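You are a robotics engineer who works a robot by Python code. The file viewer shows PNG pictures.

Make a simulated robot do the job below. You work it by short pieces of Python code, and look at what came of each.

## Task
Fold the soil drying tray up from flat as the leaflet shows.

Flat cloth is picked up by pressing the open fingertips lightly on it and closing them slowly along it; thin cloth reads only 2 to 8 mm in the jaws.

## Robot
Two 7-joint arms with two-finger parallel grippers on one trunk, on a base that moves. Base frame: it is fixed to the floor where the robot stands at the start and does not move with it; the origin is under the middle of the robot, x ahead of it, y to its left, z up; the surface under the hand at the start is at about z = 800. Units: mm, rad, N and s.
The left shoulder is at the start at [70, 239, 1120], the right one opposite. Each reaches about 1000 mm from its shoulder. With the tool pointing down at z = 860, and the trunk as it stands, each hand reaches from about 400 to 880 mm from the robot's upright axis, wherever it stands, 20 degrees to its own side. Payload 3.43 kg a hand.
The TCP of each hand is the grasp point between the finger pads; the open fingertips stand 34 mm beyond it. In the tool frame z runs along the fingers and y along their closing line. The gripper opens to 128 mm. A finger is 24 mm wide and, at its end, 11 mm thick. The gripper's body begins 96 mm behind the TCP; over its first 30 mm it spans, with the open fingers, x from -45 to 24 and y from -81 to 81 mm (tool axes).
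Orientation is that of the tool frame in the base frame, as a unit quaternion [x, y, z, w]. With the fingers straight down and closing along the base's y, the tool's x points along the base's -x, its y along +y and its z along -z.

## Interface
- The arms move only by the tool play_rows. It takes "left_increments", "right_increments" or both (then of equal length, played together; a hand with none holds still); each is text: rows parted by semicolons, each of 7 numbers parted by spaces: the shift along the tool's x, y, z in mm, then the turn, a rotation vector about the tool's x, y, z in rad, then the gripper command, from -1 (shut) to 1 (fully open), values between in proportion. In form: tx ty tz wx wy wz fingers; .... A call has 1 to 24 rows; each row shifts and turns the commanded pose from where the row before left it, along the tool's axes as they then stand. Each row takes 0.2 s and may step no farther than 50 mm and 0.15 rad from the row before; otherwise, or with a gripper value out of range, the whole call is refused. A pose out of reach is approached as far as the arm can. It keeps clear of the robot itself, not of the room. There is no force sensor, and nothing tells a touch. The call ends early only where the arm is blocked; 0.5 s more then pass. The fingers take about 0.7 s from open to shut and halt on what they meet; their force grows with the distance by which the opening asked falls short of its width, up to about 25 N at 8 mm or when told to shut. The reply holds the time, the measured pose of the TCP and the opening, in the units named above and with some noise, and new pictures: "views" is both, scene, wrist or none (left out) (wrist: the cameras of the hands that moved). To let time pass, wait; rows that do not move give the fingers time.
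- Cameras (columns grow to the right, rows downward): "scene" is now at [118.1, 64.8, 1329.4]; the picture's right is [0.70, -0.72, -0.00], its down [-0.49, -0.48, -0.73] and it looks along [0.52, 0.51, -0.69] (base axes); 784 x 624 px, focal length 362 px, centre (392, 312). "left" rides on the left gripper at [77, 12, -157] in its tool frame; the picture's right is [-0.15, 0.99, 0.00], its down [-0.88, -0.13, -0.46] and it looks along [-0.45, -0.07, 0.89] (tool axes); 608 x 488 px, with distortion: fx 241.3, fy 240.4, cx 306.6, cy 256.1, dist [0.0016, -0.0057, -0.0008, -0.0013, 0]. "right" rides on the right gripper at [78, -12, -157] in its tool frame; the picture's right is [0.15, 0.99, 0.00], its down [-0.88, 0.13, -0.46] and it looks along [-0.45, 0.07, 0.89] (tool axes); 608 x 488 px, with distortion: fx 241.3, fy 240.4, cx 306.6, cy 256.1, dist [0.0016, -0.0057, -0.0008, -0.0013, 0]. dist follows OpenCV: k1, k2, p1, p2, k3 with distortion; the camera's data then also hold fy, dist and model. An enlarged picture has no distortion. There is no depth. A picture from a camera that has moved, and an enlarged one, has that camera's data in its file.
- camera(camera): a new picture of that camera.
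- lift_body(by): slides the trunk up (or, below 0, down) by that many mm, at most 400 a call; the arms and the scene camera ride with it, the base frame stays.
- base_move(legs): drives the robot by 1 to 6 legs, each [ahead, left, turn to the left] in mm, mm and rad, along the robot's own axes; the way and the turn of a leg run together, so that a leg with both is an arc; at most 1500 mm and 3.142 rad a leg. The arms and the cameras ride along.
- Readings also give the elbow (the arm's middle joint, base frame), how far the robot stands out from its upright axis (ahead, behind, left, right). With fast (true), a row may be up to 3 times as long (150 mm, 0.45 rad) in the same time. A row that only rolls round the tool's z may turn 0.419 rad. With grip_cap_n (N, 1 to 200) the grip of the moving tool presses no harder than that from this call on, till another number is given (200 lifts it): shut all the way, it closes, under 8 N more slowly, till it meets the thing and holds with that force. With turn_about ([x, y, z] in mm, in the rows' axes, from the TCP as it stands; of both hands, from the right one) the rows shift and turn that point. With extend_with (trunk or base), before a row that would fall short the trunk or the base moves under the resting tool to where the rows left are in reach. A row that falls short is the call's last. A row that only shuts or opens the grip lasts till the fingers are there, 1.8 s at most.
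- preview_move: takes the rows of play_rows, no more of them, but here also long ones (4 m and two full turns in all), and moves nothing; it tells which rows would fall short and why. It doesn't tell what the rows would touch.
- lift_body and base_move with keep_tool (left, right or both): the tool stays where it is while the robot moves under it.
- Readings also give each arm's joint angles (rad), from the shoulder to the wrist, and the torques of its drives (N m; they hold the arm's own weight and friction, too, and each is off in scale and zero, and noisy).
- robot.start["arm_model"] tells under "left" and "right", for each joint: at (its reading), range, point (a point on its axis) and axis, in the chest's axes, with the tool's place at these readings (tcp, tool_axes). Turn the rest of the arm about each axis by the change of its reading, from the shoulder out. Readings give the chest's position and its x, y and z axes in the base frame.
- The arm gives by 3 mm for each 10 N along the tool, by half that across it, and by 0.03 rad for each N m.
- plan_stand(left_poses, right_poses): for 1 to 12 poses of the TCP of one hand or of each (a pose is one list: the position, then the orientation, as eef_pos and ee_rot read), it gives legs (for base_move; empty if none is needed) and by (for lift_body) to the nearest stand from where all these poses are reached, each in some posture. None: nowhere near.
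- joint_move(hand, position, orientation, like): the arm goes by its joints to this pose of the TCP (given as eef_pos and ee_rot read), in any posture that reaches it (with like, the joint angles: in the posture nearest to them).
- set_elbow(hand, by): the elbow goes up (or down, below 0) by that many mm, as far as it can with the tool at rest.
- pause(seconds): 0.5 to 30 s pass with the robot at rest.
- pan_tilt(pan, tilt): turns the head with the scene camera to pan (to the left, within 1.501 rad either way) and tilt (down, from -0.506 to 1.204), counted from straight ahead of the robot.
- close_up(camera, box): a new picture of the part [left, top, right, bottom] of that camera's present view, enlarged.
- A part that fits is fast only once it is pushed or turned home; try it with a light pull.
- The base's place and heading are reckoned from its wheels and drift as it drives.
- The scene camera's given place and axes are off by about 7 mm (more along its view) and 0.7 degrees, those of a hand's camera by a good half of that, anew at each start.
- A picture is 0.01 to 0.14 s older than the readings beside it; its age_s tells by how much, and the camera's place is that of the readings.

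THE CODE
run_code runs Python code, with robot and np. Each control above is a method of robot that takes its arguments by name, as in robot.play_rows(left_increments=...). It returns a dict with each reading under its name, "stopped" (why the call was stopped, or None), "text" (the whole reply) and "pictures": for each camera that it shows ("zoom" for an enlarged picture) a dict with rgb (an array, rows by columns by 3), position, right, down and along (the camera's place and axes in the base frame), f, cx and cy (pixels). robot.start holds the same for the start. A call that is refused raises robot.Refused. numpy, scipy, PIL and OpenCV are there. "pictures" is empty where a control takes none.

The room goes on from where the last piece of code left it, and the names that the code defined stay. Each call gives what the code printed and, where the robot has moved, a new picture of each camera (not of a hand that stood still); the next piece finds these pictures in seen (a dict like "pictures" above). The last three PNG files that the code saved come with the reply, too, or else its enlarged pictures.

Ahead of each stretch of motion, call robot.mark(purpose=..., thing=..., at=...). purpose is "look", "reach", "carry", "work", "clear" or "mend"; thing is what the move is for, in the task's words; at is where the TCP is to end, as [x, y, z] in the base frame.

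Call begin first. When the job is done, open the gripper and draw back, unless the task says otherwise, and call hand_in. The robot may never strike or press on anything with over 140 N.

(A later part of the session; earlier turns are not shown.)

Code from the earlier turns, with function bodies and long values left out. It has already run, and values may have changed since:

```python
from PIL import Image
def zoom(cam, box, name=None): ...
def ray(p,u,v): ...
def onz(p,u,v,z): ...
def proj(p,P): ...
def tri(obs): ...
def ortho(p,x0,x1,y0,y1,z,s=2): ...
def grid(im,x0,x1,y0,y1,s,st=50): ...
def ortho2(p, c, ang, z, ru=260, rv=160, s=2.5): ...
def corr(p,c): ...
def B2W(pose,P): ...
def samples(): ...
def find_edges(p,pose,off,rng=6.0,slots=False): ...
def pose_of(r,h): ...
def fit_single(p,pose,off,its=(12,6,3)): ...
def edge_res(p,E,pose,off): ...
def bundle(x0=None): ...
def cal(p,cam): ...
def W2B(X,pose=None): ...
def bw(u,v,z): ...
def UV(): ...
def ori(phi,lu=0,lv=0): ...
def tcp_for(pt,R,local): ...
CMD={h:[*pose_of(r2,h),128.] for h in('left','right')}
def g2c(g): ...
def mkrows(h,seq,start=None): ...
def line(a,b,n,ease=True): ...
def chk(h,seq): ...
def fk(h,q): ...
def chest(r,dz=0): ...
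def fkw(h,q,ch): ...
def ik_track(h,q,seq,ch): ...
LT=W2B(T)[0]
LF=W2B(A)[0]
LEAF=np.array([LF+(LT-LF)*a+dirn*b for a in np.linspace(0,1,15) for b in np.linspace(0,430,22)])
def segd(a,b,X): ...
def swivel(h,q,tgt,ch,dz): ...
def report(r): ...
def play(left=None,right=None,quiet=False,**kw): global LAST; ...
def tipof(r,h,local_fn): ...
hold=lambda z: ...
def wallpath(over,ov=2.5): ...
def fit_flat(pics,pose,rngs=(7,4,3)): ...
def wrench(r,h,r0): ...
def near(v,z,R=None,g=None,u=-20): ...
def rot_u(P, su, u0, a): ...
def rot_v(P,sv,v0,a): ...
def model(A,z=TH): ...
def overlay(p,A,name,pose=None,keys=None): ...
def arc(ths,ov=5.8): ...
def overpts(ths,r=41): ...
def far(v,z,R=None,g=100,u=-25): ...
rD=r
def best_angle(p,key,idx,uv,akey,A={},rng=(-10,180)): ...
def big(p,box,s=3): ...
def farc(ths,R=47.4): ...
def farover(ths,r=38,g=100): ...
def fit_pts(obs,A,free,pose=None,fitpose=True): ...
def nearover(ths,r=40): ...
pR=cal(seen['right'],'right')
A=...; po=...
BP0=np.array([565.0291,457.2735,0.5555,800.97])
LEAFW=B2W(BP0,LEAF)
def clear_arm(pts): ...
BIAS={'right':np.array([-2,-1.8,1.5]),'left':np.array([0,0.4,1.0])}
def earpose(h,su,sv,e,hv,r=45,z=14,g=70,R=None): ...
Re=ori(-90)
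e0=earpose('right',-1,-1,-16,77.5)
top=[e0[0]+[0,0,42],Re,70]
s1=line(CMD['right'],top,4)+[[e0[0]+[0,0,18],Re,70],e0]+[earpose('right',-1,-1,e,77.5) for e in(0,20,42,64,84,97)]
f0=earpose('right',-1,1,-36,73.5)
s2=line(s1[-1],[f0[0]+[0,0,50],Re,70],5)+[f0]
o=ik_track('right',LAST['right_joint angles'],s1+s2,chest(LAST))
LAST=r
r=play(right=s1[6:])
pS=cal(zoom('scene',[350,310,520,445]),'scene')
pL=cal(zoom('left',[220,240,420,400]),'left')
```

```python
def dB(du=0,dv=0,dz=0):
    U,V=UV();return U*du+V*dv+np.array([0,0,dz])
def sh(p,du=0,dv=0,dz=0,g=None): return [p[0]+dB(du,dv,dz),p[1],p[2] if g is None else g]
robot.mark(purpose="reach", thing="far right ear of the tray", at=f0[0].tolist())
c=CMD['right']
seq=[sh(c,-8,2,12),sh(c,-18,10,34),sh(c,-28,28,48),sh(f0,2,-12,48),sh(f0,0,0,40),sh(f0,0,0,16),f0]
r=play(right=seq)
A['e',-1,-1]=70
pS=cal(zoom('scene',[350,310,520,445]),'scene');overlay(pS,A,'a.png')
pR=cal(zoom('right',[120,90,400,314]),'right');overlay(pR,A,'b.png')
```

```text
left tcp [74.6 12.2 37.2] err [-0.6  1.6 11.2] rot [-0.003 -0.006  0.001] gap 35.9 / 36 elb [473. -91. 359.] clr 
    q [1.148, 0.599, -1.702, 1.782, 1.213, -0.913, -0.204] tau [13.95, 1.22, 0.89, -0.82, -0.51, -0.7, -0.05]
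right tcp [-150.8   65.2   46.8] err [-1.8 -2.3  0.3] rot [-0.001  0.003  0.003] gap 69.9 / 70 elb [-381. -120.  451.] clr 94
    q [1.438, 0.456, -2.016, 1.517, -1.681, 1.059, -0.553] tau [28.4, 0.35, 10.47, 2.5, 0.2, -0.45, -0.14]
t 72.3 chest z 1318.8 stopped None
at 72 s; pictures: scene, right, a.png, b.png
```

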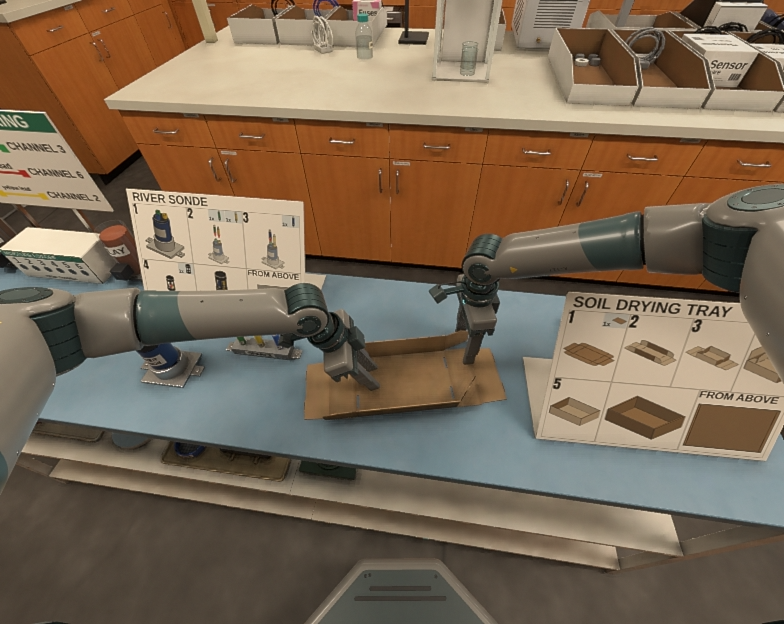

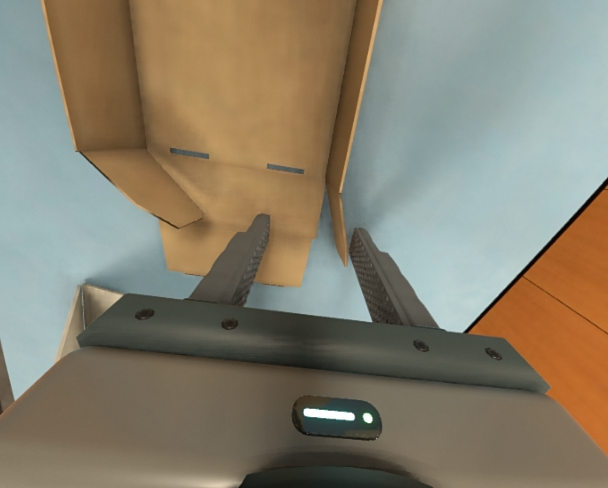

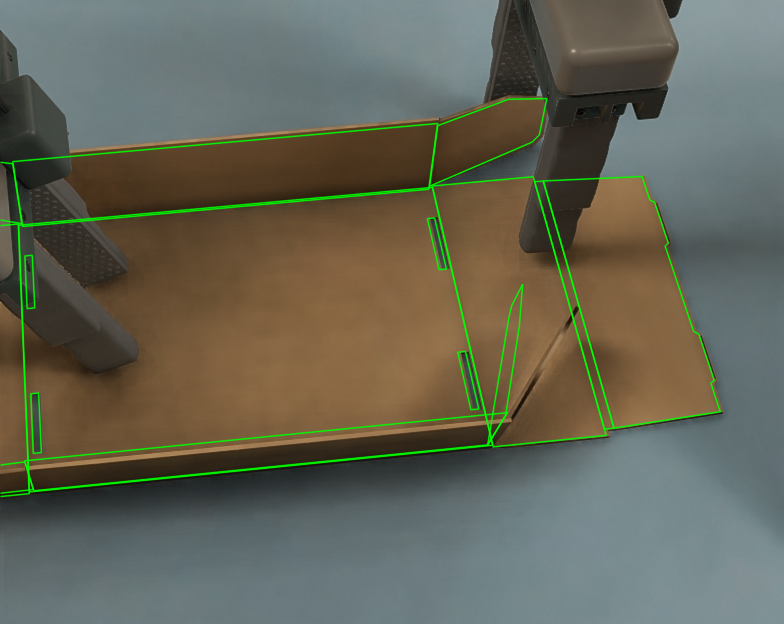

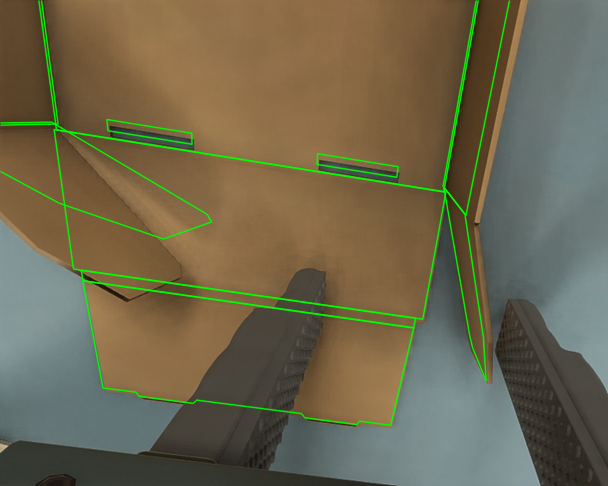

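```python
po,A=fit_pts([(pR,('e',-1,-1),3,(128,301)),(pR,('e',-1,-1),2,(181,277)),(pS,('e',-1,-1),3,(577,308)),(pS,('w',-1),2,(511,420)),(pS,('w',1),2,(439,120)),(pR,('w',1),2,(476,223)),(pS,('in',-1),10,(721,412)),(pS,('in',-1),1,(643,177)),(pS,('slot',1,-1),None,(36,422)),(pR,('slot',-1,1),None,(358,172)),(pR,('slot',-1,-1),None,(150,139))],A,[('e',-1,-1),('w',-1),('w',1)])
print(model(A)['e',-1,-1].round(1));BP=po
def cpose(h,su,sv,u,v,z=15,g=80,R=None):
    R=R or ori(-90);return [tcp_for(np.array([u,v,z])-BIAS[h],R,[-su*12,sv*g/2,34]),R,g]
seq=[cpose('right',-1,1,u,v,g=g) for u,v,g in[(-149,99,74),(-156,90,80),(-157,77,80),(-157,63,80),(-156,51,80),(-150,42,80),(-138,39.5,80),(-120,39.5,80),(-100,39.5,80),(-83,39.5,80),(-72,39.5,80),(-68,39.5,80)]]
robot.mark(purpose="work", thing="right ears of the tray", at=seq[-1][0].tolist())
print([clear_arm(x[1]) for x in ik_track('right',LAST['right_joint angles'],seq,chest(LAST))])
r=play(right=seq)
A['e',-1,-1]=147;A['e',-1,1]=147
pS=cal(zoom('scene',[350,310,520,445]),'scene');overlay(pS,A,'a.png')
pR=cal(zoom('right',[160,90,460,330]),'right');overlay(pR,A,'b.png')
```

```text
pose [554.1939 450.11     0.5178 800.    ] {('w', -1): 77.2, ('w', 1): 83.1, ('e', 1, 1): -18.0, ('e', -1, 1): -20.9, ('e', 1, -1): -0.8, ('e', -1, -1): 49.1} res [0.8 0.8 0.9 1.6 0.7 0.6 1.  1.  1.3 1.  1.3]
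[[-102.7  -70.9    3.3]
 [-143.7  -24.8   13.8]
 [-146.3  -22.8   18.2]
 [-146.3  -29.1   46. ]
 [-130.1  -50.1   54.2]
 [-102.7  -81.6   49.9]]
[90, 85, 84, 83, 85, 89, 95, 104, 112, 119, 123, 125]
left tcp [76.  11.9 37.2] err [-0.6  1.6 11.2] rot [-0.003 -0.006  0.001] gap 35.9 / 36 elb [474. -92. 359.] clr 
    q [1.148, 0.599, -1.702, 1.78, 1.213, -0.911, -0.206] tau [14.02, 1.52, 0.74, -0.78, -0.52, -0.88, -0.01]
right tcp [-80.5  -0.1  49. ] err [-2.5 -1.4  1.5] rot [0.    0.    0.004] gap 79.6 / 80 elb [-359. -108.  445.] clr 126
    q [1.429, 0.393, -2.023, 1.723, -1.803, 1.096, -0.255] tau [26.34, -0.84, 9.71, 2.56, 0.16, -0.35, -0.16]
t 75.5 chest z 1319.2 stopped None
at 76 s; pictures: scene, right, a.png, b.png
```

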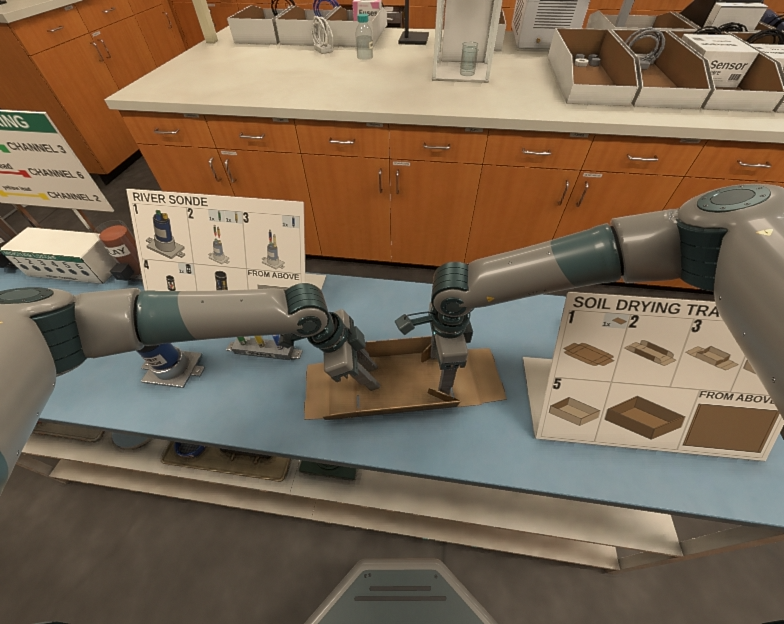

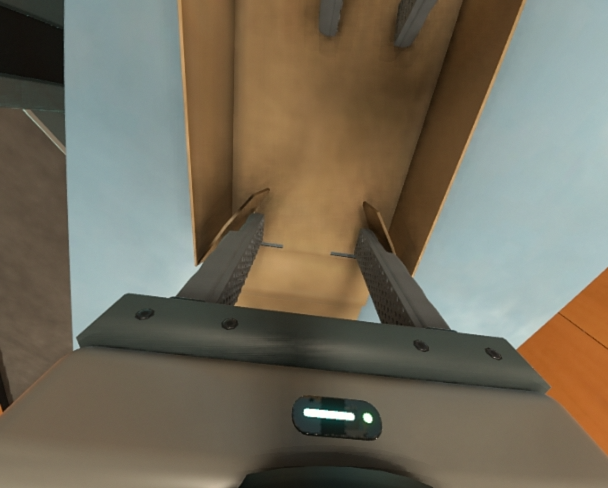

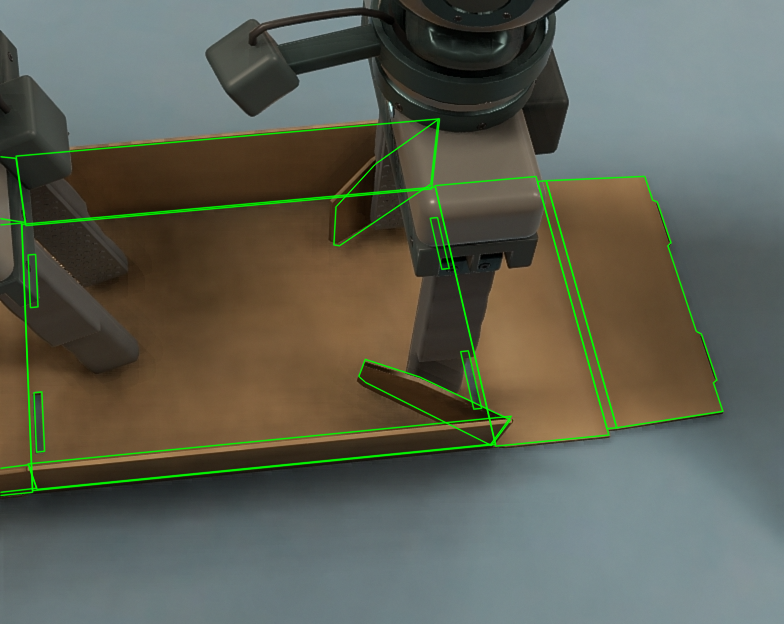

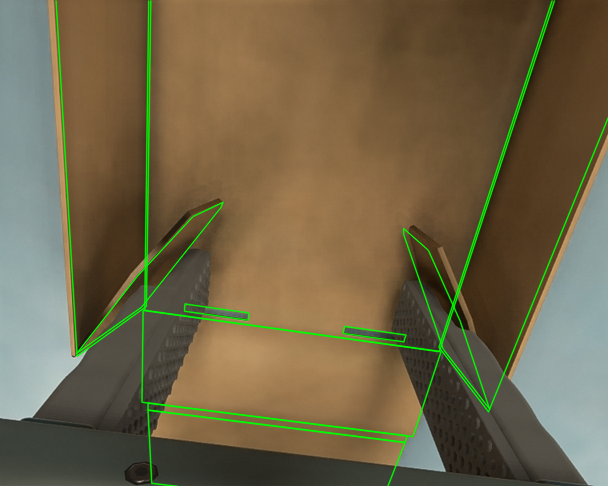

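```python
RhR=ori(-90,lu=-15)
def holdR(z,u=-52,g=44): return [tcp_for(np.array([u,0,z])-[-2,-1.8,0],RhR,[-12,0,34]),RhR,g]
robot.mark(purpose="reach", thing="floor of the tray", at=holdR(1.5)[0].tolist())
c=CMD['right']
seq=[sh(c,2,0,0,g=60),sh(c,12,0,0,g=44),sh(c,26,0,0,g=36),sh(c,40,0,0,g=36),sh(c,45,0,-1,g=36)]
seq+=line(seq[-1],holdR(5),4)+[holdR(-3),holdR(-8)]
r=play(right=seq)
print(tipof(r,'right',lambda g:[-12,0,34]),wrench(r,'right',rD))
A['e',-1,-1]=88;A['e',-1,1]=88
pS=cal(zoom('scene',[350,310,520,445]),'scene');overlay(pS,A,'a.png')
pR=cal(zoom('right',[160,150,460,390]),'right');overlay(pR,A,'b.png')
```

```text
left tcp [75.9 11.8 37.2] err [-0.7  1.5 11.2] rot [-0.004 -0.007 -0.001] gap 35.9 / 36 elb [473. -88. 359.] clr 
    q [1.148, 0.597, -1.702, 1.775, 1.216, -0.909, -0.209] tau [14.38, 0.81, 0.41, 0.05, -0.11, -0.99, 0.01]
right tcp [-51.    1.7  37.6] err [-3.8 -0.1  9.7] rot [-0.002 -0.001  0.004] gap 46.1 / 44 elb [-386. -132.  414.] clr 93
    q [1.34, 0.468, -1.943, 1.7, -1.754, 0.894, -0.393] tau [16.62, -0.88, 4.58, 0.47, -0.38, -0.05, -0.18]
t 78.2 chest z 1317.5 stopped None
[-53.85     1.76     1.6554] [-3.7 -3.9 26. ]
at 78 s; pictures: scene, right, a.png, b.png
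```

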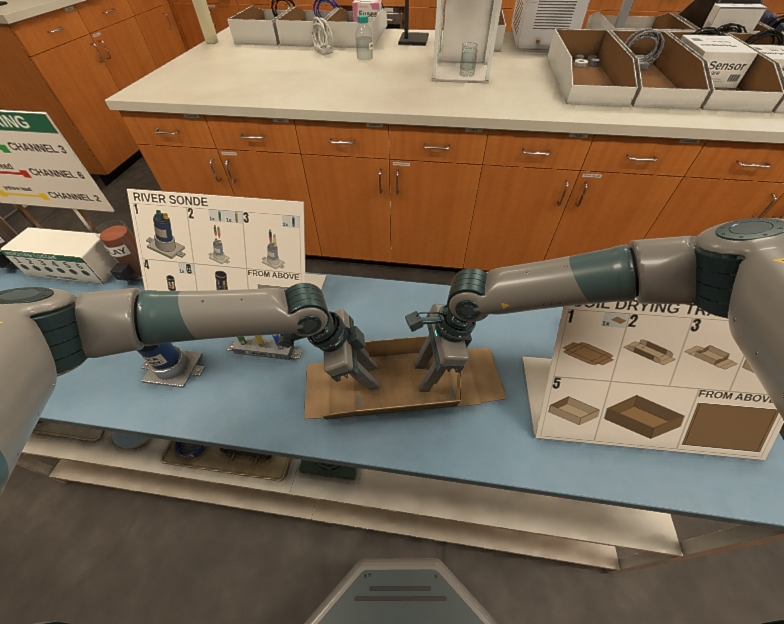

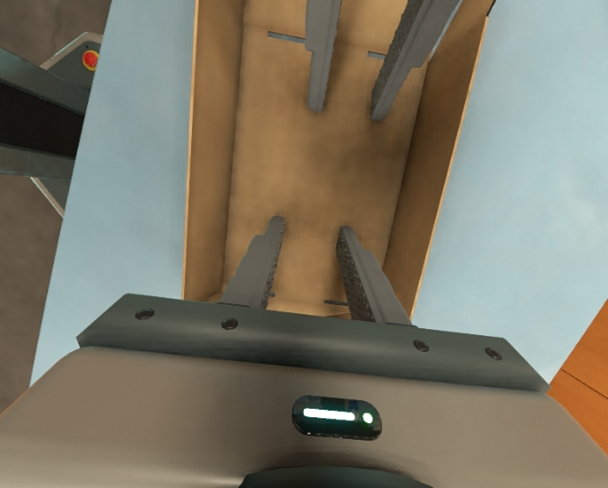

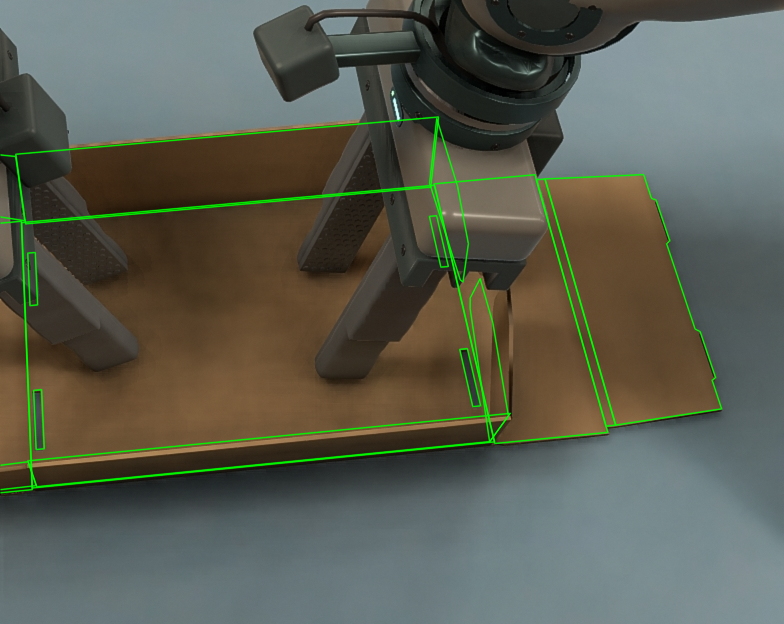

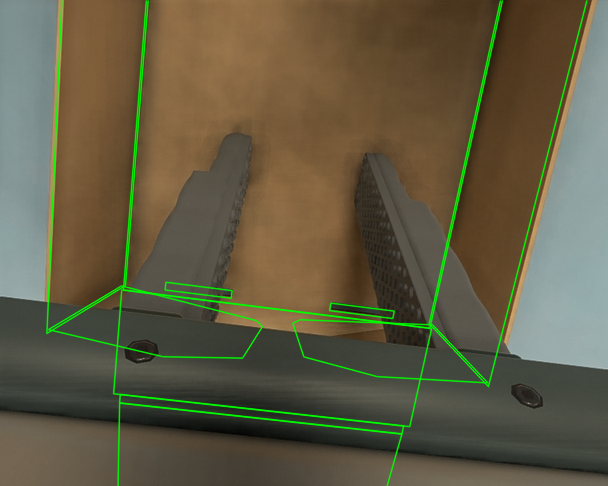

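```python
A['e',-1,-1]=76;A['e',-1,1]=74
Re=ori(-90)
e0=earpose('left',1,-1,-16,78.5);top=[e0[0]+[0,0,46],Re,70]
c=CMD['left'];up=sh(c,8,-4,48,g=44)
s1=[sh(c,0,0,12),sh(c,3,-1,32),up]+line(up,top,4,ease=False)+[[e0[0]+[0,0,20],Re,70],e0]
s1[3]=sh(s1[3],0,0,14);s1[4]=sh(s1[4],0,0,14);s1[5]=sh(s1[5],0,0,8)
s2=[earpose('left',1,-1,e,78.5) for e in(0,20,42,64,84,97)]
f0=cpose('left',1,1,149,101,g=74);c2=s2[-1]
s3=[sh(c2,8,2,12),sh(c2,18,10,34),sh(c2,28,28,48),sh(f0,-2,-12,48),sh(f0,0,0,40),sh(f0,0,0,16),f0]
print(chk('left',s1+s2+s3));print(np.round([W2B(p[0]+p[1].apply([12,-p[2]/2,34]))[0] for p in s1]))
robot.mark(purpose="reach", thing="near left ear of the tray", at=e0[0].tolist())
r=play(left=s1,quiet=True)
robot.mark(purpose="work", thing="near left ear of the tray", at=s2[-1][0].tolist())
r=play(left=s2,quiet=True)
robot.mark(purpose="reach", thing="far left ear of the tray", at=f0[0].tolist())
r=play(left=s3)
A['e',1,-1]=49
SB2=[290,310,460,445]
pS=cal(zoom('scene',SB2),'scene');overlay(pS,A,'a.png')
pL=cal(zoom('left',[100,130,420,386]),'left');overlay(pL,A,'b.png')
```

```text
[30.689  0.096]
[[ 74.  -8.   2.]
 [ 77.  -9.  22.]
 [ 82. -16.  38.]
 [104. -35.  57.]
 [126. -54.  62.]
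 [148. -73.  61.]
 [170. -92.  59.]
 [170. -92.  33.]
 [170. -92.  13.]]
left tcp [162.2  64.1  48.9] err [1.2 0.5 0.9] rot [-0.004 -0.002  0.001] gap 74.5 / 74 elb [450. -65. 405.] clr 
    q [1.281, 0.548, -1.777, 1.637, 1.281, -1.236, -0.307] tau [26.06, 0.89, 7.9, 1.58, -0.27, 0.16, 0.08]
right tcp [-51.    1.9  37.6] err [-3.7  0.1  9.7] rot [-0.001 -0.002  0.006] gap 46.2 / 44 elb [-385. -130.  422.] clr 95
    q [1.337, 0.466, -1.944, 1.7, -1.761, 0.89, -0.389] tau [15.32, -0.8, 4.09, 0.12, -0.72, -0.36, -0.29]
t 84.7 chest z 1321.4 stopped None
at 85 s; pictures: scene, left, a.png, b.png
```

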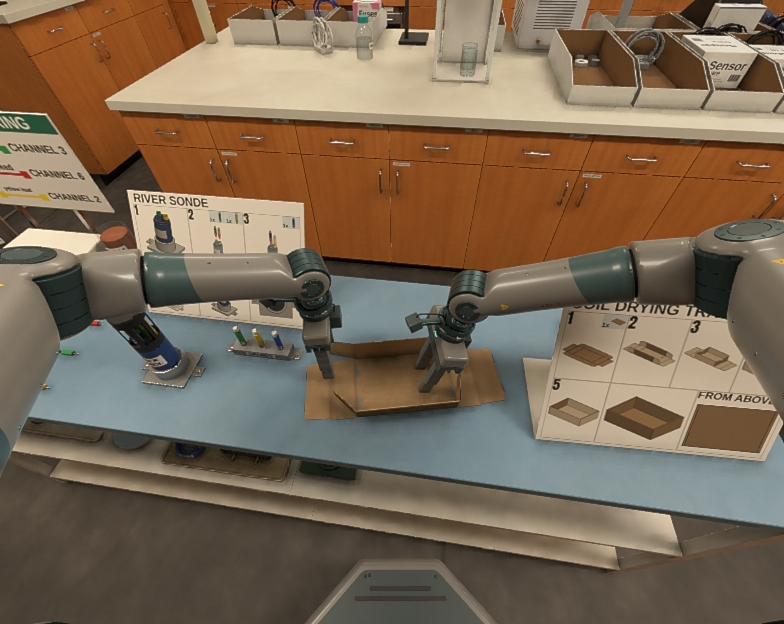

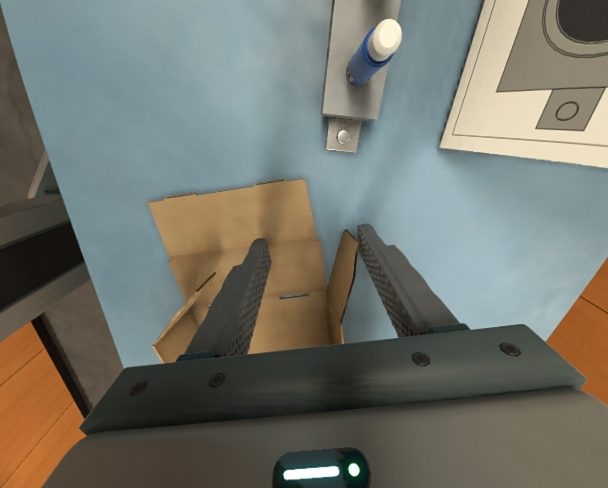

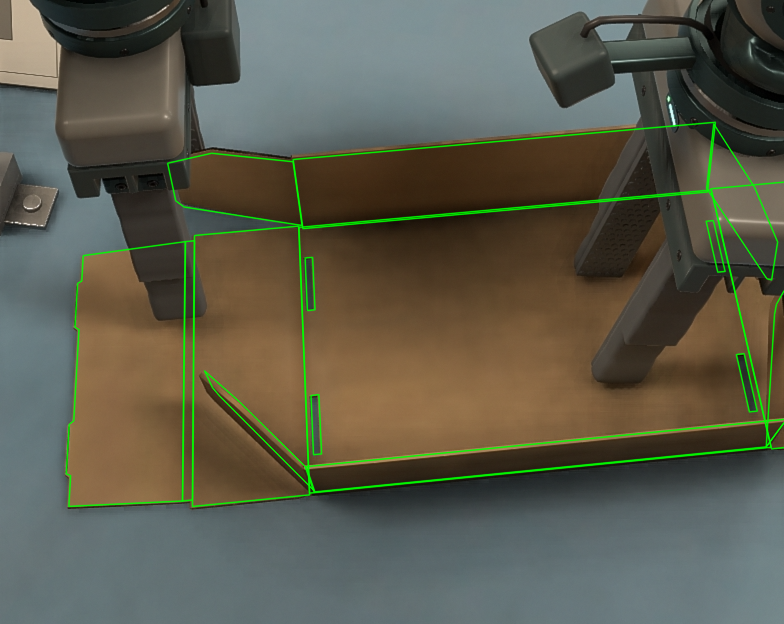

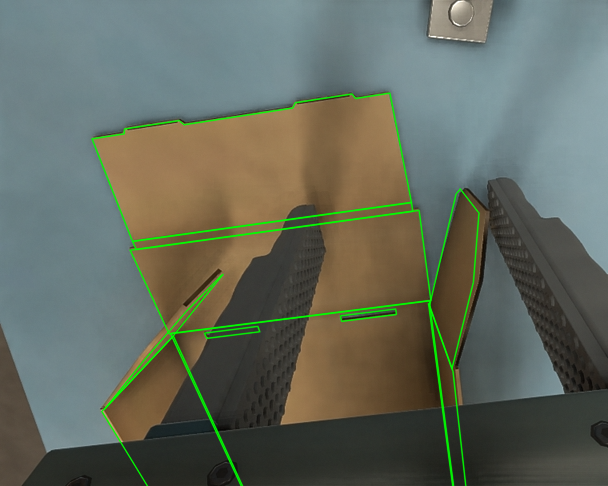

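```python
seq=[cpose('left',1,1,u,v,g=g) for u,v,g in[(156,90,80),(157,77,80),(157,63,80),(156,51,80),(150,42,80),(138,39.5,80),(120,39.5,80),(100,39.5,80),(83,39.5,80),(71,41.5,84),(66,47.5,96),(65,49.5,100)]]
robot.mark(purpose="work", thing="left ears of the tray", at=seq[-1][0].tolist())
r=play(left=seq)
A['e',1,-1]=162;A['e',1,1]=162
pS=cal(zoom('scene',SB2),'scene');overlay(pS,A,'a.png')
pL=cal(zoom('left',[130,130,480,410]),'left');overlay(pL,A,'b.png')
```

```text
left tcp [76.8 -0.2 50.3] err [-0.2  0.7  2.3] rot [-0.001  0.003  0.003] gap 100.0 / 100 elb [393. -54. 392.] clr 
    q [1.267, 0.405, -1.792, 1.747, 1.22, -1.299, -0.049] tau [25.19, -1.08, 8.23, 2.25, -0.3, 0.37, 0.09]
right tcp [-51.    1.9  37.6] err [-3.7  0.1  9.7] rot [-0.001  0.001  0.005] gap 46.0 / 44 elb [-386. -128.  417.] clr 94
    q [1.339, 0.468, -1.943, 1.702, -1.759, 0.892, -0.389] tau [16.03, 0.31, 4.02, -0.49, -0.75, -0.36, -0.2]
t 87.3 chest z 1318.5 stopped None
at 87 s; pictures: scene, left, a.png, b.png
```

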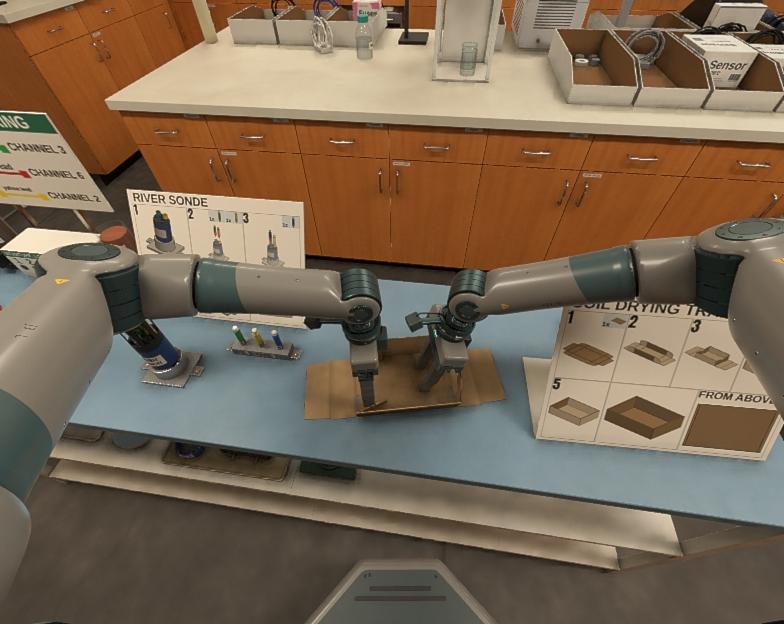

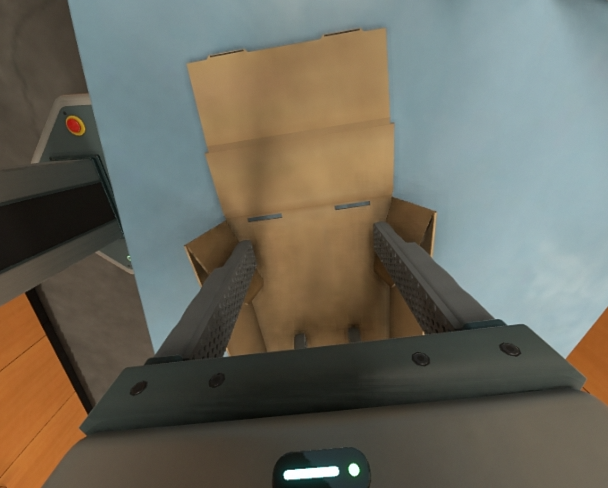

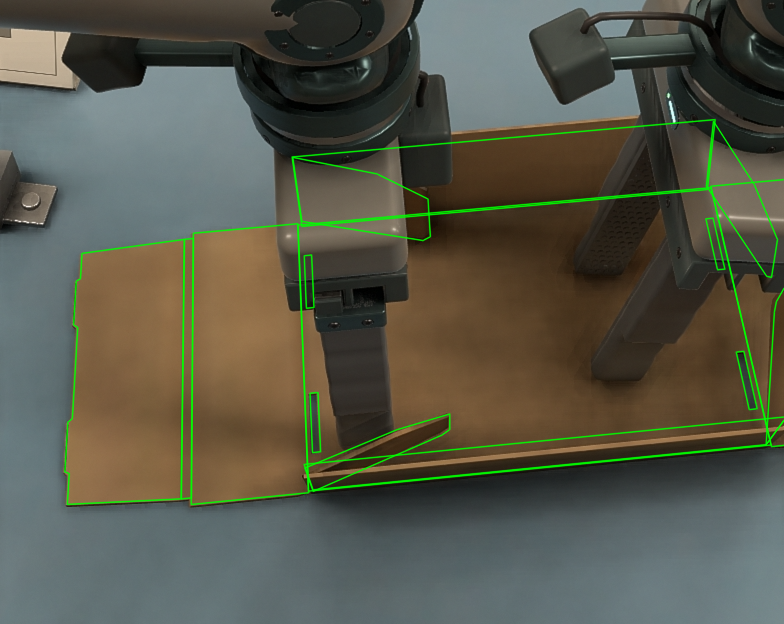

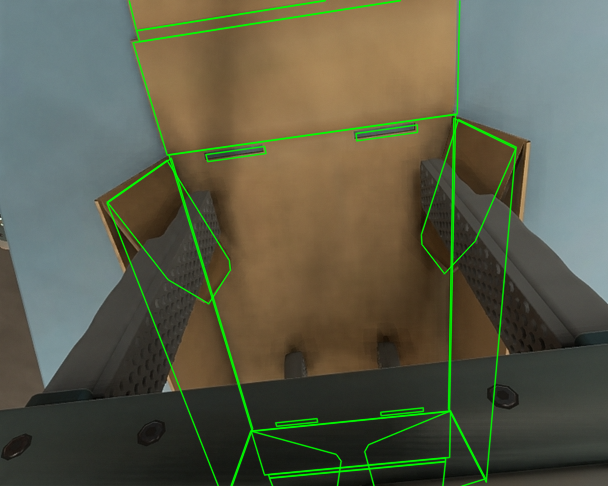

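```python
def endp(su,u,z,lean=3.4,g=80,fing='out',v=0):
    "pad's lower edge of the outer (or inner) finger at |u|, z; lean>0: wrist outward"
    R=ori(0,lu=su*lean);s=su if fing=='out' else -su
    return [tcp_for((su*u,v,z),R,[0,s*g/2,34]),R,g]
def etip(r,h,su,fing='out'):
    s=su if fing=='out' else -su;return tipof(r,h,lambda g:[0,s*g/2,34])
c=CMD['left'];a=sh(c,72,0,2,g=80);b=endp(1,217,12)
s=[sh(c,6,0,0,g=88),sh(c,24,0,0,g=80),sh(c,48,0,1,g=80),a]
mid=line(a,b,12,ease=False)
for i,p in enumerate(mid): p[0]=a[0]+(b[0]-a[0])*(1-(1-(i+1)/12)**2)
s+=mid+[endp(1,217,5),endp(1,216.5,2)]
print(chk('left',s))
cr=CMD['right'];pt=cr[0]+cr[1].apply([-12,0,34]);RhR=ori(-90,lu=-24);tg=[pt-RhR.apply([-12,0,34]),RhR,44]
sr=line(cr,tg,8)
print([clear_arm(x[1]) for x in ik_track('right',LAST['right_joint angles'],sr,chest(LAST))])
robot.mark(purpose="reach", thing="left end flap of the tray", at=s[-1][0].tolist())
r=play(s,sr);rE=r
print(etip(r,'left',1),tipof(r,'right',lambda g:[-12,0,34]))
A['e',1,-1]=82;A['e',1,1]=82
pS=cal(zoom('scene',SB2),'scene');overlay(pS,A,'a.png')
pL=cal(zoom('left',[130,90,480,370]),'left');overlay(pL,A,'b.png')
m1=zoom('left',[320,190,420,270],'c.png')
```

```text
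[24.021  0.131]
[86, 83, 80, 77, 73, 70, 67, 65]
left tcp [178.5   0.5  39.7] err [-0.1  0.5  1.4] rot [-0.005  0.     0.006] gap 80.2 / 80 elb [ 502. -111.  354.] clr 
    q [1.091, 0.675, -1.593, 1.855, 1.122, -1.318, 1.33] tau [22.48, 2.13, 7.55, 2.84, -0.25, 0.28, 0.04]
right tcp [-55.9   2.2  37.7] err [-3.1  0.4  9.8] rot [-0.     0.007  0.005] gap 45.4 / 44.0 elb [-418. -157.  401.] clr 70
    q [1.278, 0.555, -1.885, 1.689, -1.655, 0.77, -0.572] tau [15.93, 0.2, 4.2, 0.5, -0.99, 0.19, -0.27]
t 91.2 chest z 1320.7 stopped None
[216.5416   0.4738   3.3857] [-52.8036   2.2089   1.7808]
at 91 s; pictures: scene, right, left, a.png, b.png, c.png
```

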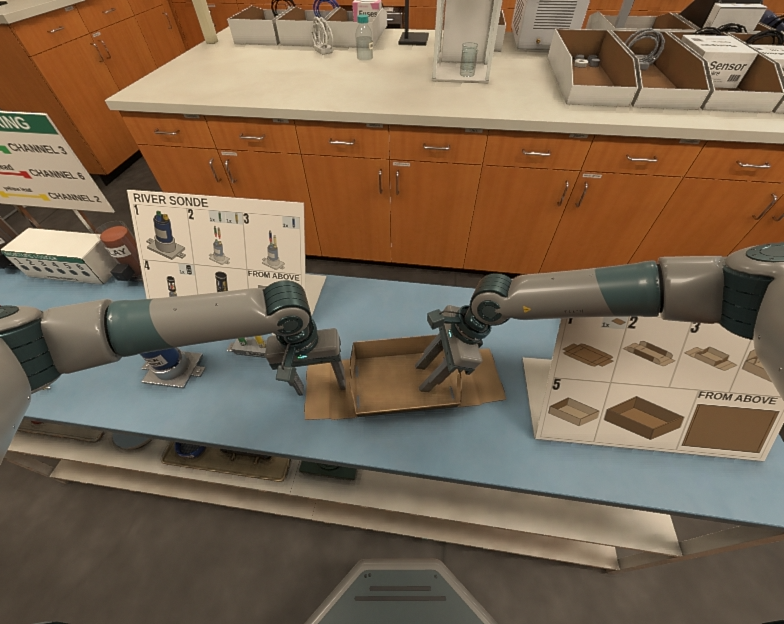

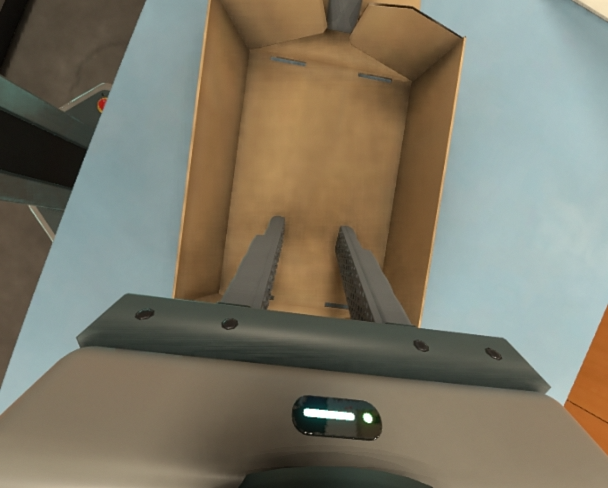

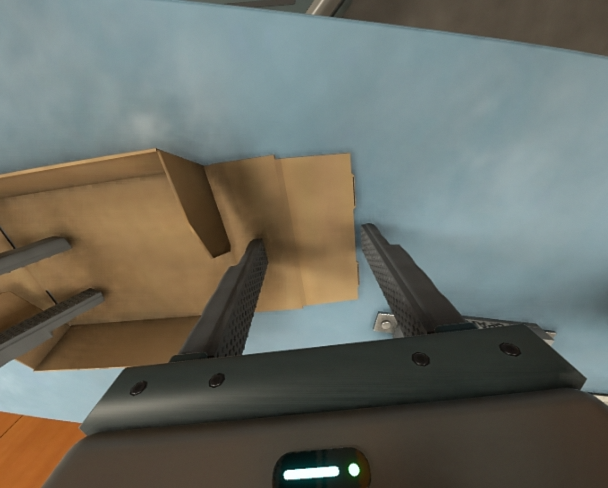

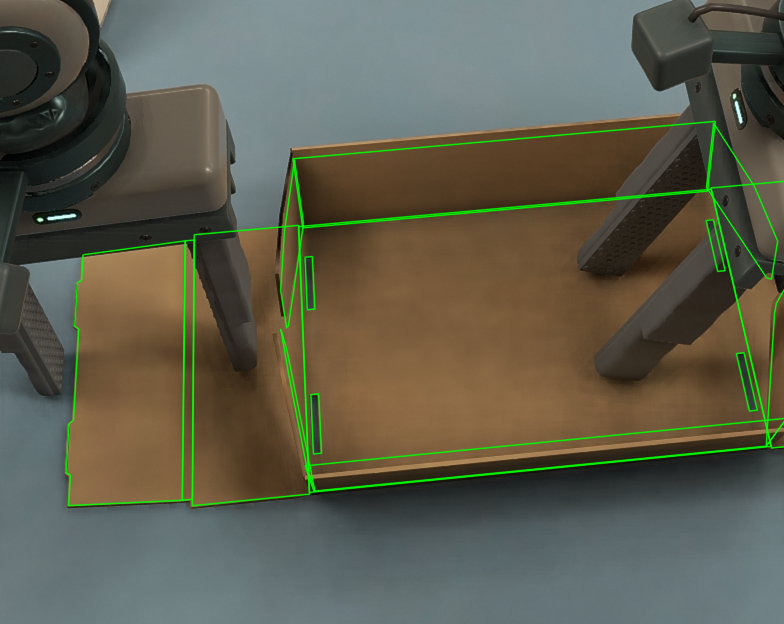

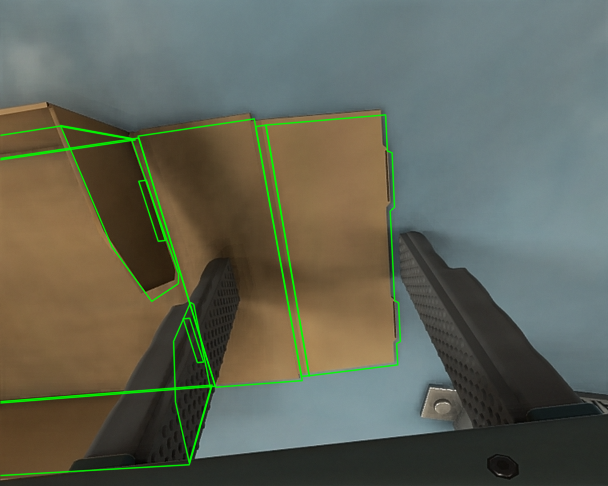

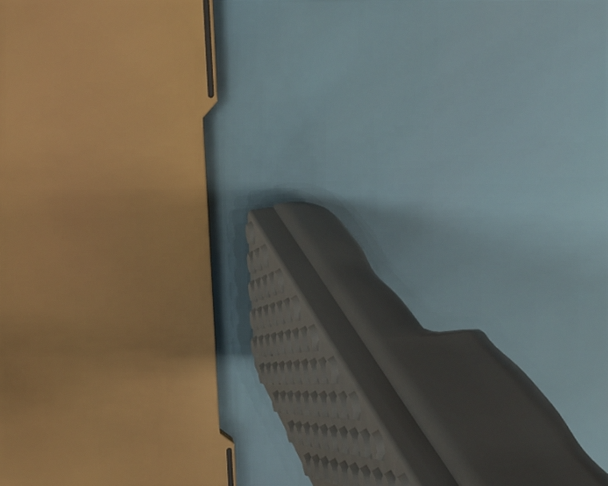

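```python
pR=cal(zoom('right',[160,0,500,272],'a.png'),'right')
pR0=cal(seen['right'],'right');pL0=cal(seen['left'],'left')
po,A=fit_pts([(pS,('in',1),10,(69,506)),(pS,('in',1),1,(83,255)),(pS,('slot',1,-1),None,(315,424)),(pS,('slot',1,1),None,(310,284)),(pS,('slot',-1,-1),None,(747,382)),
 (pS,('w',-1),1,(307,476)),(pS,('w',1),1,(293,150)),(pL,('w',-1),1,(47,106)),(pL,('e',1,-1),3,(147,292)),(pL,('e',1,-1),2,(175,274)),(pS,('e',1,1),3,(282,316)),(pS,('e',1,-1),3,(276,334)),
 (pL,('in',1),10,(381,111)),(pL,('in',1),1,(394,365)),(pR0,('w',1),1,(463,38)),(pR0,('slot',1,1),None,(375,77)),(pR0,('slot',1,-1),None,(289,62))],A,[('w',-1),('w',1),('e',1,-1),('e',1,1)])
print(model(A)['e',1,-1].round(1),model(A)['e',1,1].round(1))
```

```text
pose [554.5532 449.6039   0.5199 800.    ] {('w', -1): 71.0, ('w', 1): 77.1, ('e', 1, 1): 82.7, ('e', -1, 1): 74.0, ('e', 1, -1): 79.7, ('e', -1, -1): 76.0} res [ 0.6  0.6  1.3  0.7  0.7  1.6  0.6  2.3  1.   4.5 19.3  0.7  1.9  1.7  1.9  1.9  2.6]
[[102.6 -71.5   3.2]
 [113.8 -13.3  23.3]
 [114.5 -10.9  28.1]
 [114.5 -20.2  55.1]
 [110.1 -47.3  59.2]
 [102.6 -87.1  48.4]] [[102.6  71.3   3.3]
 [110.6  10.7  17.1]
 [111.1   7.8  21.7]
 [111.1  14.2  49.5]
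 [107.9  40.9  56.4]
 [102.6  81.9  49.9]]
at 91 s; pictures: a.png
```

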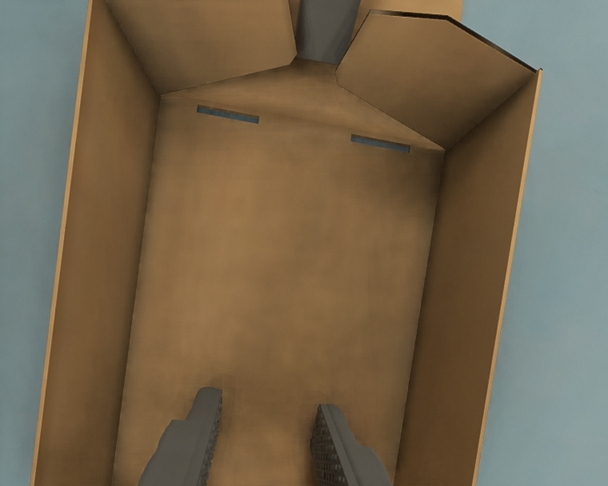

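```python
BP=np.array([554.3,449.9,0.5190,800.]);print(etip(LAST,'left',1))
robot.mark(purpose="reach", thing="tip edge of the left end flap", at=endp(1,212,0)[0].tolist())
r=play(left=[endp(1,u,z) for u,z in((214.8,-1),(214,-4),(210.5,-4.2),(207.2,-4.2),(205.6,-4.2),(205.6,-4.2))],grip_cap_n=8)
print(etip(r,'left',1),etip(r,'left',1,'in'),wrench(r,'left',rE))
m1=zoom('left',[320,190,420,270]);k1=zoom('scene',[285,360,365,424])
Image.fromarray(big(m1,(150,170,350,370))).save('a.png');Image.fromarray(k1['rgb']).save('b.png')
```

```text
[216.7759   0.7503   3.3857]
left tcp [172.9   1.5  35.1] err [5.3 1.5 3. ] rot [-0.001  0.024  0.007] gap 82.0 / 80 elb [ 493. -104.  355.] clr 
    q [1.091, 0.644, -1.597, 1.833, 1.117, -1.34, 1.344] tau [21.27, -4.59, 7.99, 4.29, 0.22, 3.37, 0.1]
right tcp [-55.6   2.1  37.7] err [-2.9  0.4  9.8] rot [-0.001  0.006  0.005] gap 45.4 / 44.0 elb [-417. -158.  401.] clr 69
    q [1.278, 0.555, -1.887, 1.686, -1.655, 0.771, -0.572] tau [17.1, 0.24, 4.13, 1.19, -0.73, -0.15, -0.3]
t 92.4 chest z 1319.9 stopped None
[212.7116   1.2319  -0.3303] [130.7649   1.7913   2.573 ] [12.7 -1.4  6.4]
at 92 s; pictures: scene, left, a.png, b.png
```

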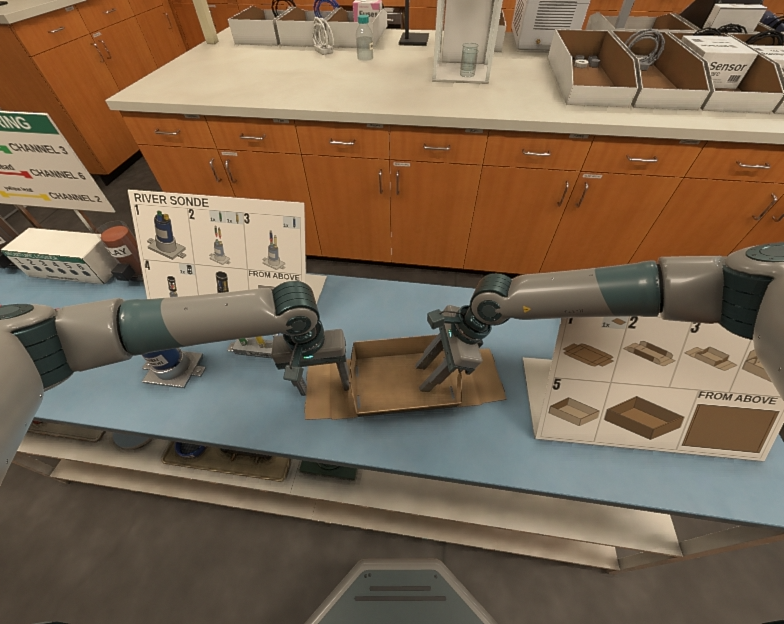

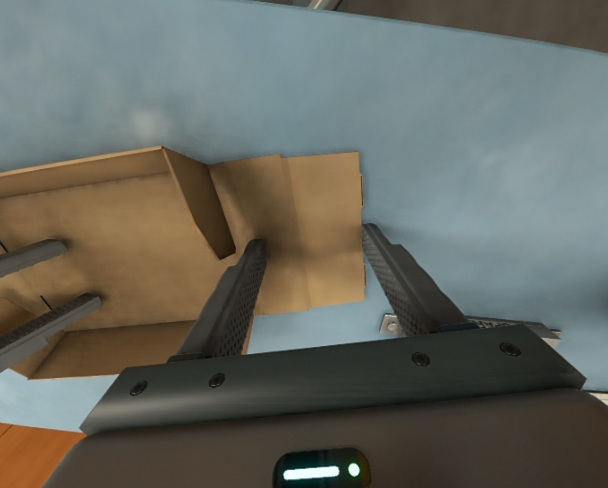

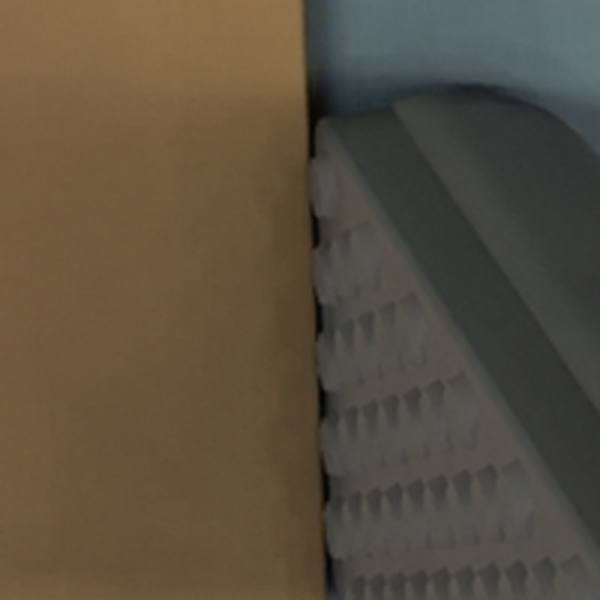

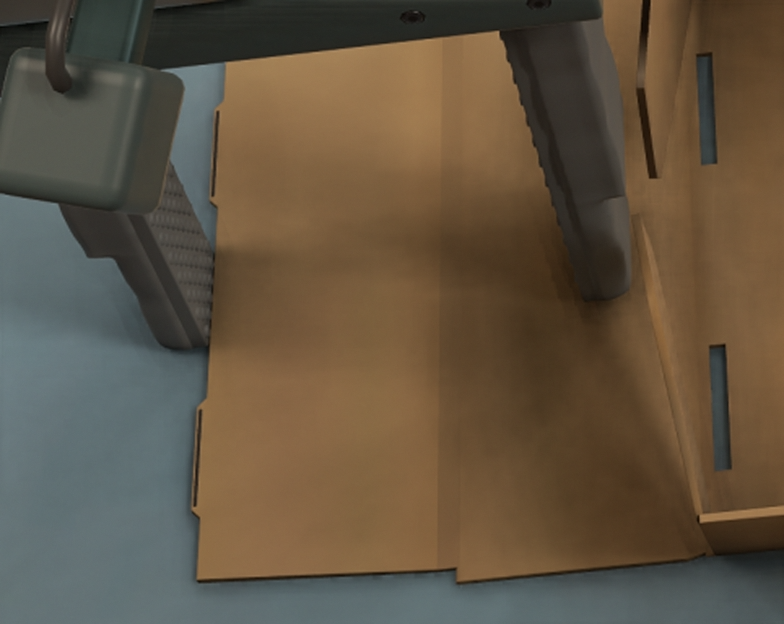

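```python
def iarc(su,ths,R=48.0,c=159.7,dz=-0.5,**k): return [endp(su,c+R*np.cos(t),R*np.sin(t)+dz,**k) for t in np.radians(ths)]
robot.mark(purpose="work", thing="left end flap of the tray", at=iarc(1,[45])[0][0].tolist())
r=play(left=[endp(1,206,-2.5),endp(1,206.6,-0.7),endp(1,207.2,1.5)]+iarc(1,[6,11,17,23,30,37,44]))
print(etip(r,'left',1),etip(r,'left',1,'in'),wrench(r,'left',rE))
A['sp',1]=22;A['in',1]=22
m1=zoom('left',[320,190,420,270],'c.png')
pS=cal(zoom('scene',SB2),'scene');overlay(pS,A,'a.png')
pL=cal(zoom('left',[130,90,480,370]),'left');overlay(pL,A,'b.png')
```

```text
left tcp [155.8  -0.2  69.8] err [-0.5 -0.2  0.6] rot [-0.003  0.001  0.003] gap 79.9 / 80 elb [489. -99. 365.] clr 
    q [1.126, 0.639, -1.562, 1.887, 1.157, -1.381, 1.375] tau [24.0, 1.5, 8.07, 2.87, -0.07, 0.21, 0.03]
right tcp [-55.8   2.2  37.7] err [-3.2  0.4  9.8] rot [-0.001  0.01   0.005] gap 45.4 / 44.0 elb [-417. -158.  401.] clr 68
    q [1.278, 0.555, -1.885, 1.688, -1.655, 0.77, -0.572] tau [15.87, 1.4, 4.14, 0.74, -0.9, 0.1, -0.18]
t 95.0 chest z 1320.3 stopped None
[193.7225  -0.2431  33.5135] [113.9606  -0.0125  38.2041] [-0.2  0.6 -3.1]
at 95 s; pictures: scene, left, c.png, a.png, b.png
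```

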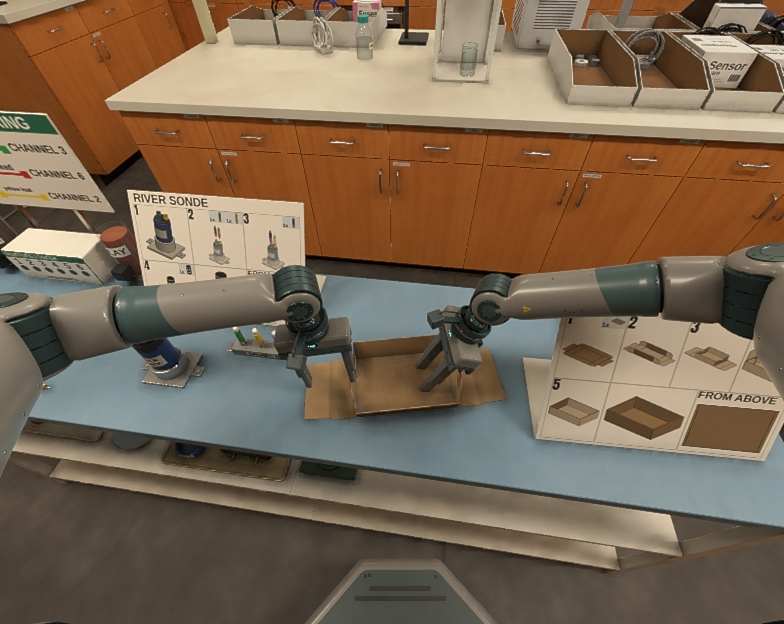

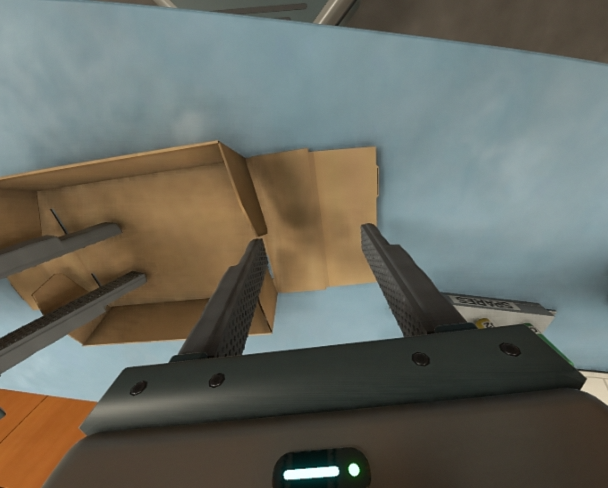

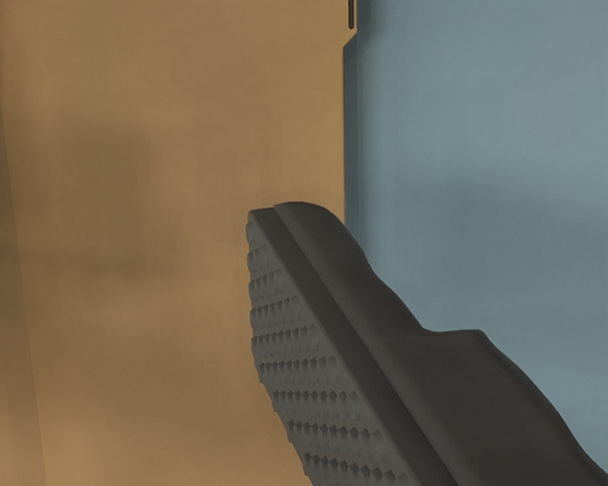

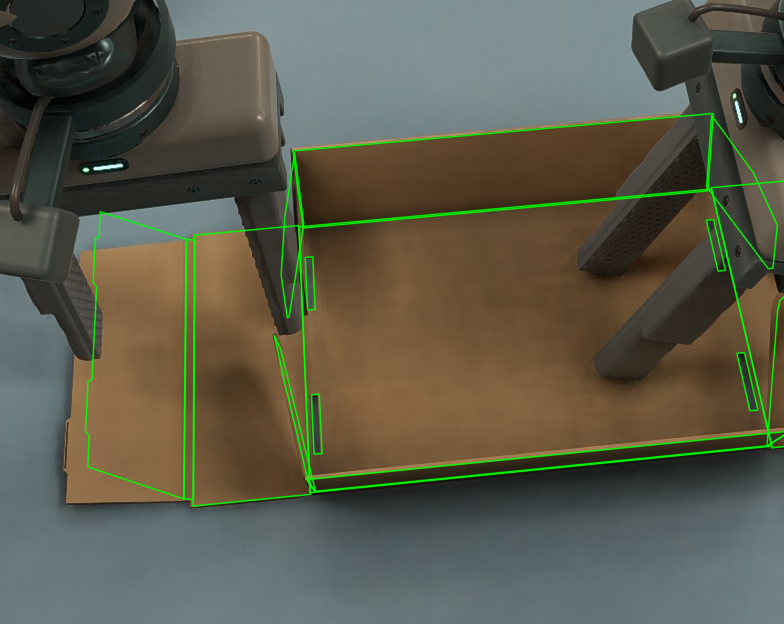

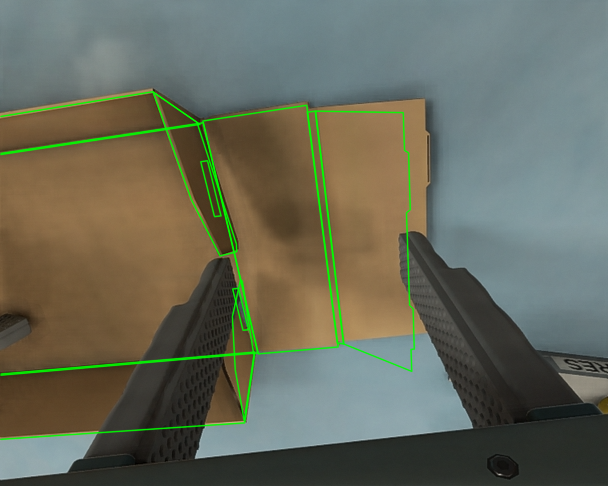

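```python
k1=cal(zoom('scene',[285,360,365,424],'b.png'),'scene')
overlay(k1,{**A,('sp',1):0,('in',1):0},'a.png')
m1=cal(zoom('left',[290,130,400,218]),'left');overlay(m1,{**A,('sp',1):0,('in',1):0},'c.png')
```

```text
at 95 s; pictures: b.png, a.png, c.png
```

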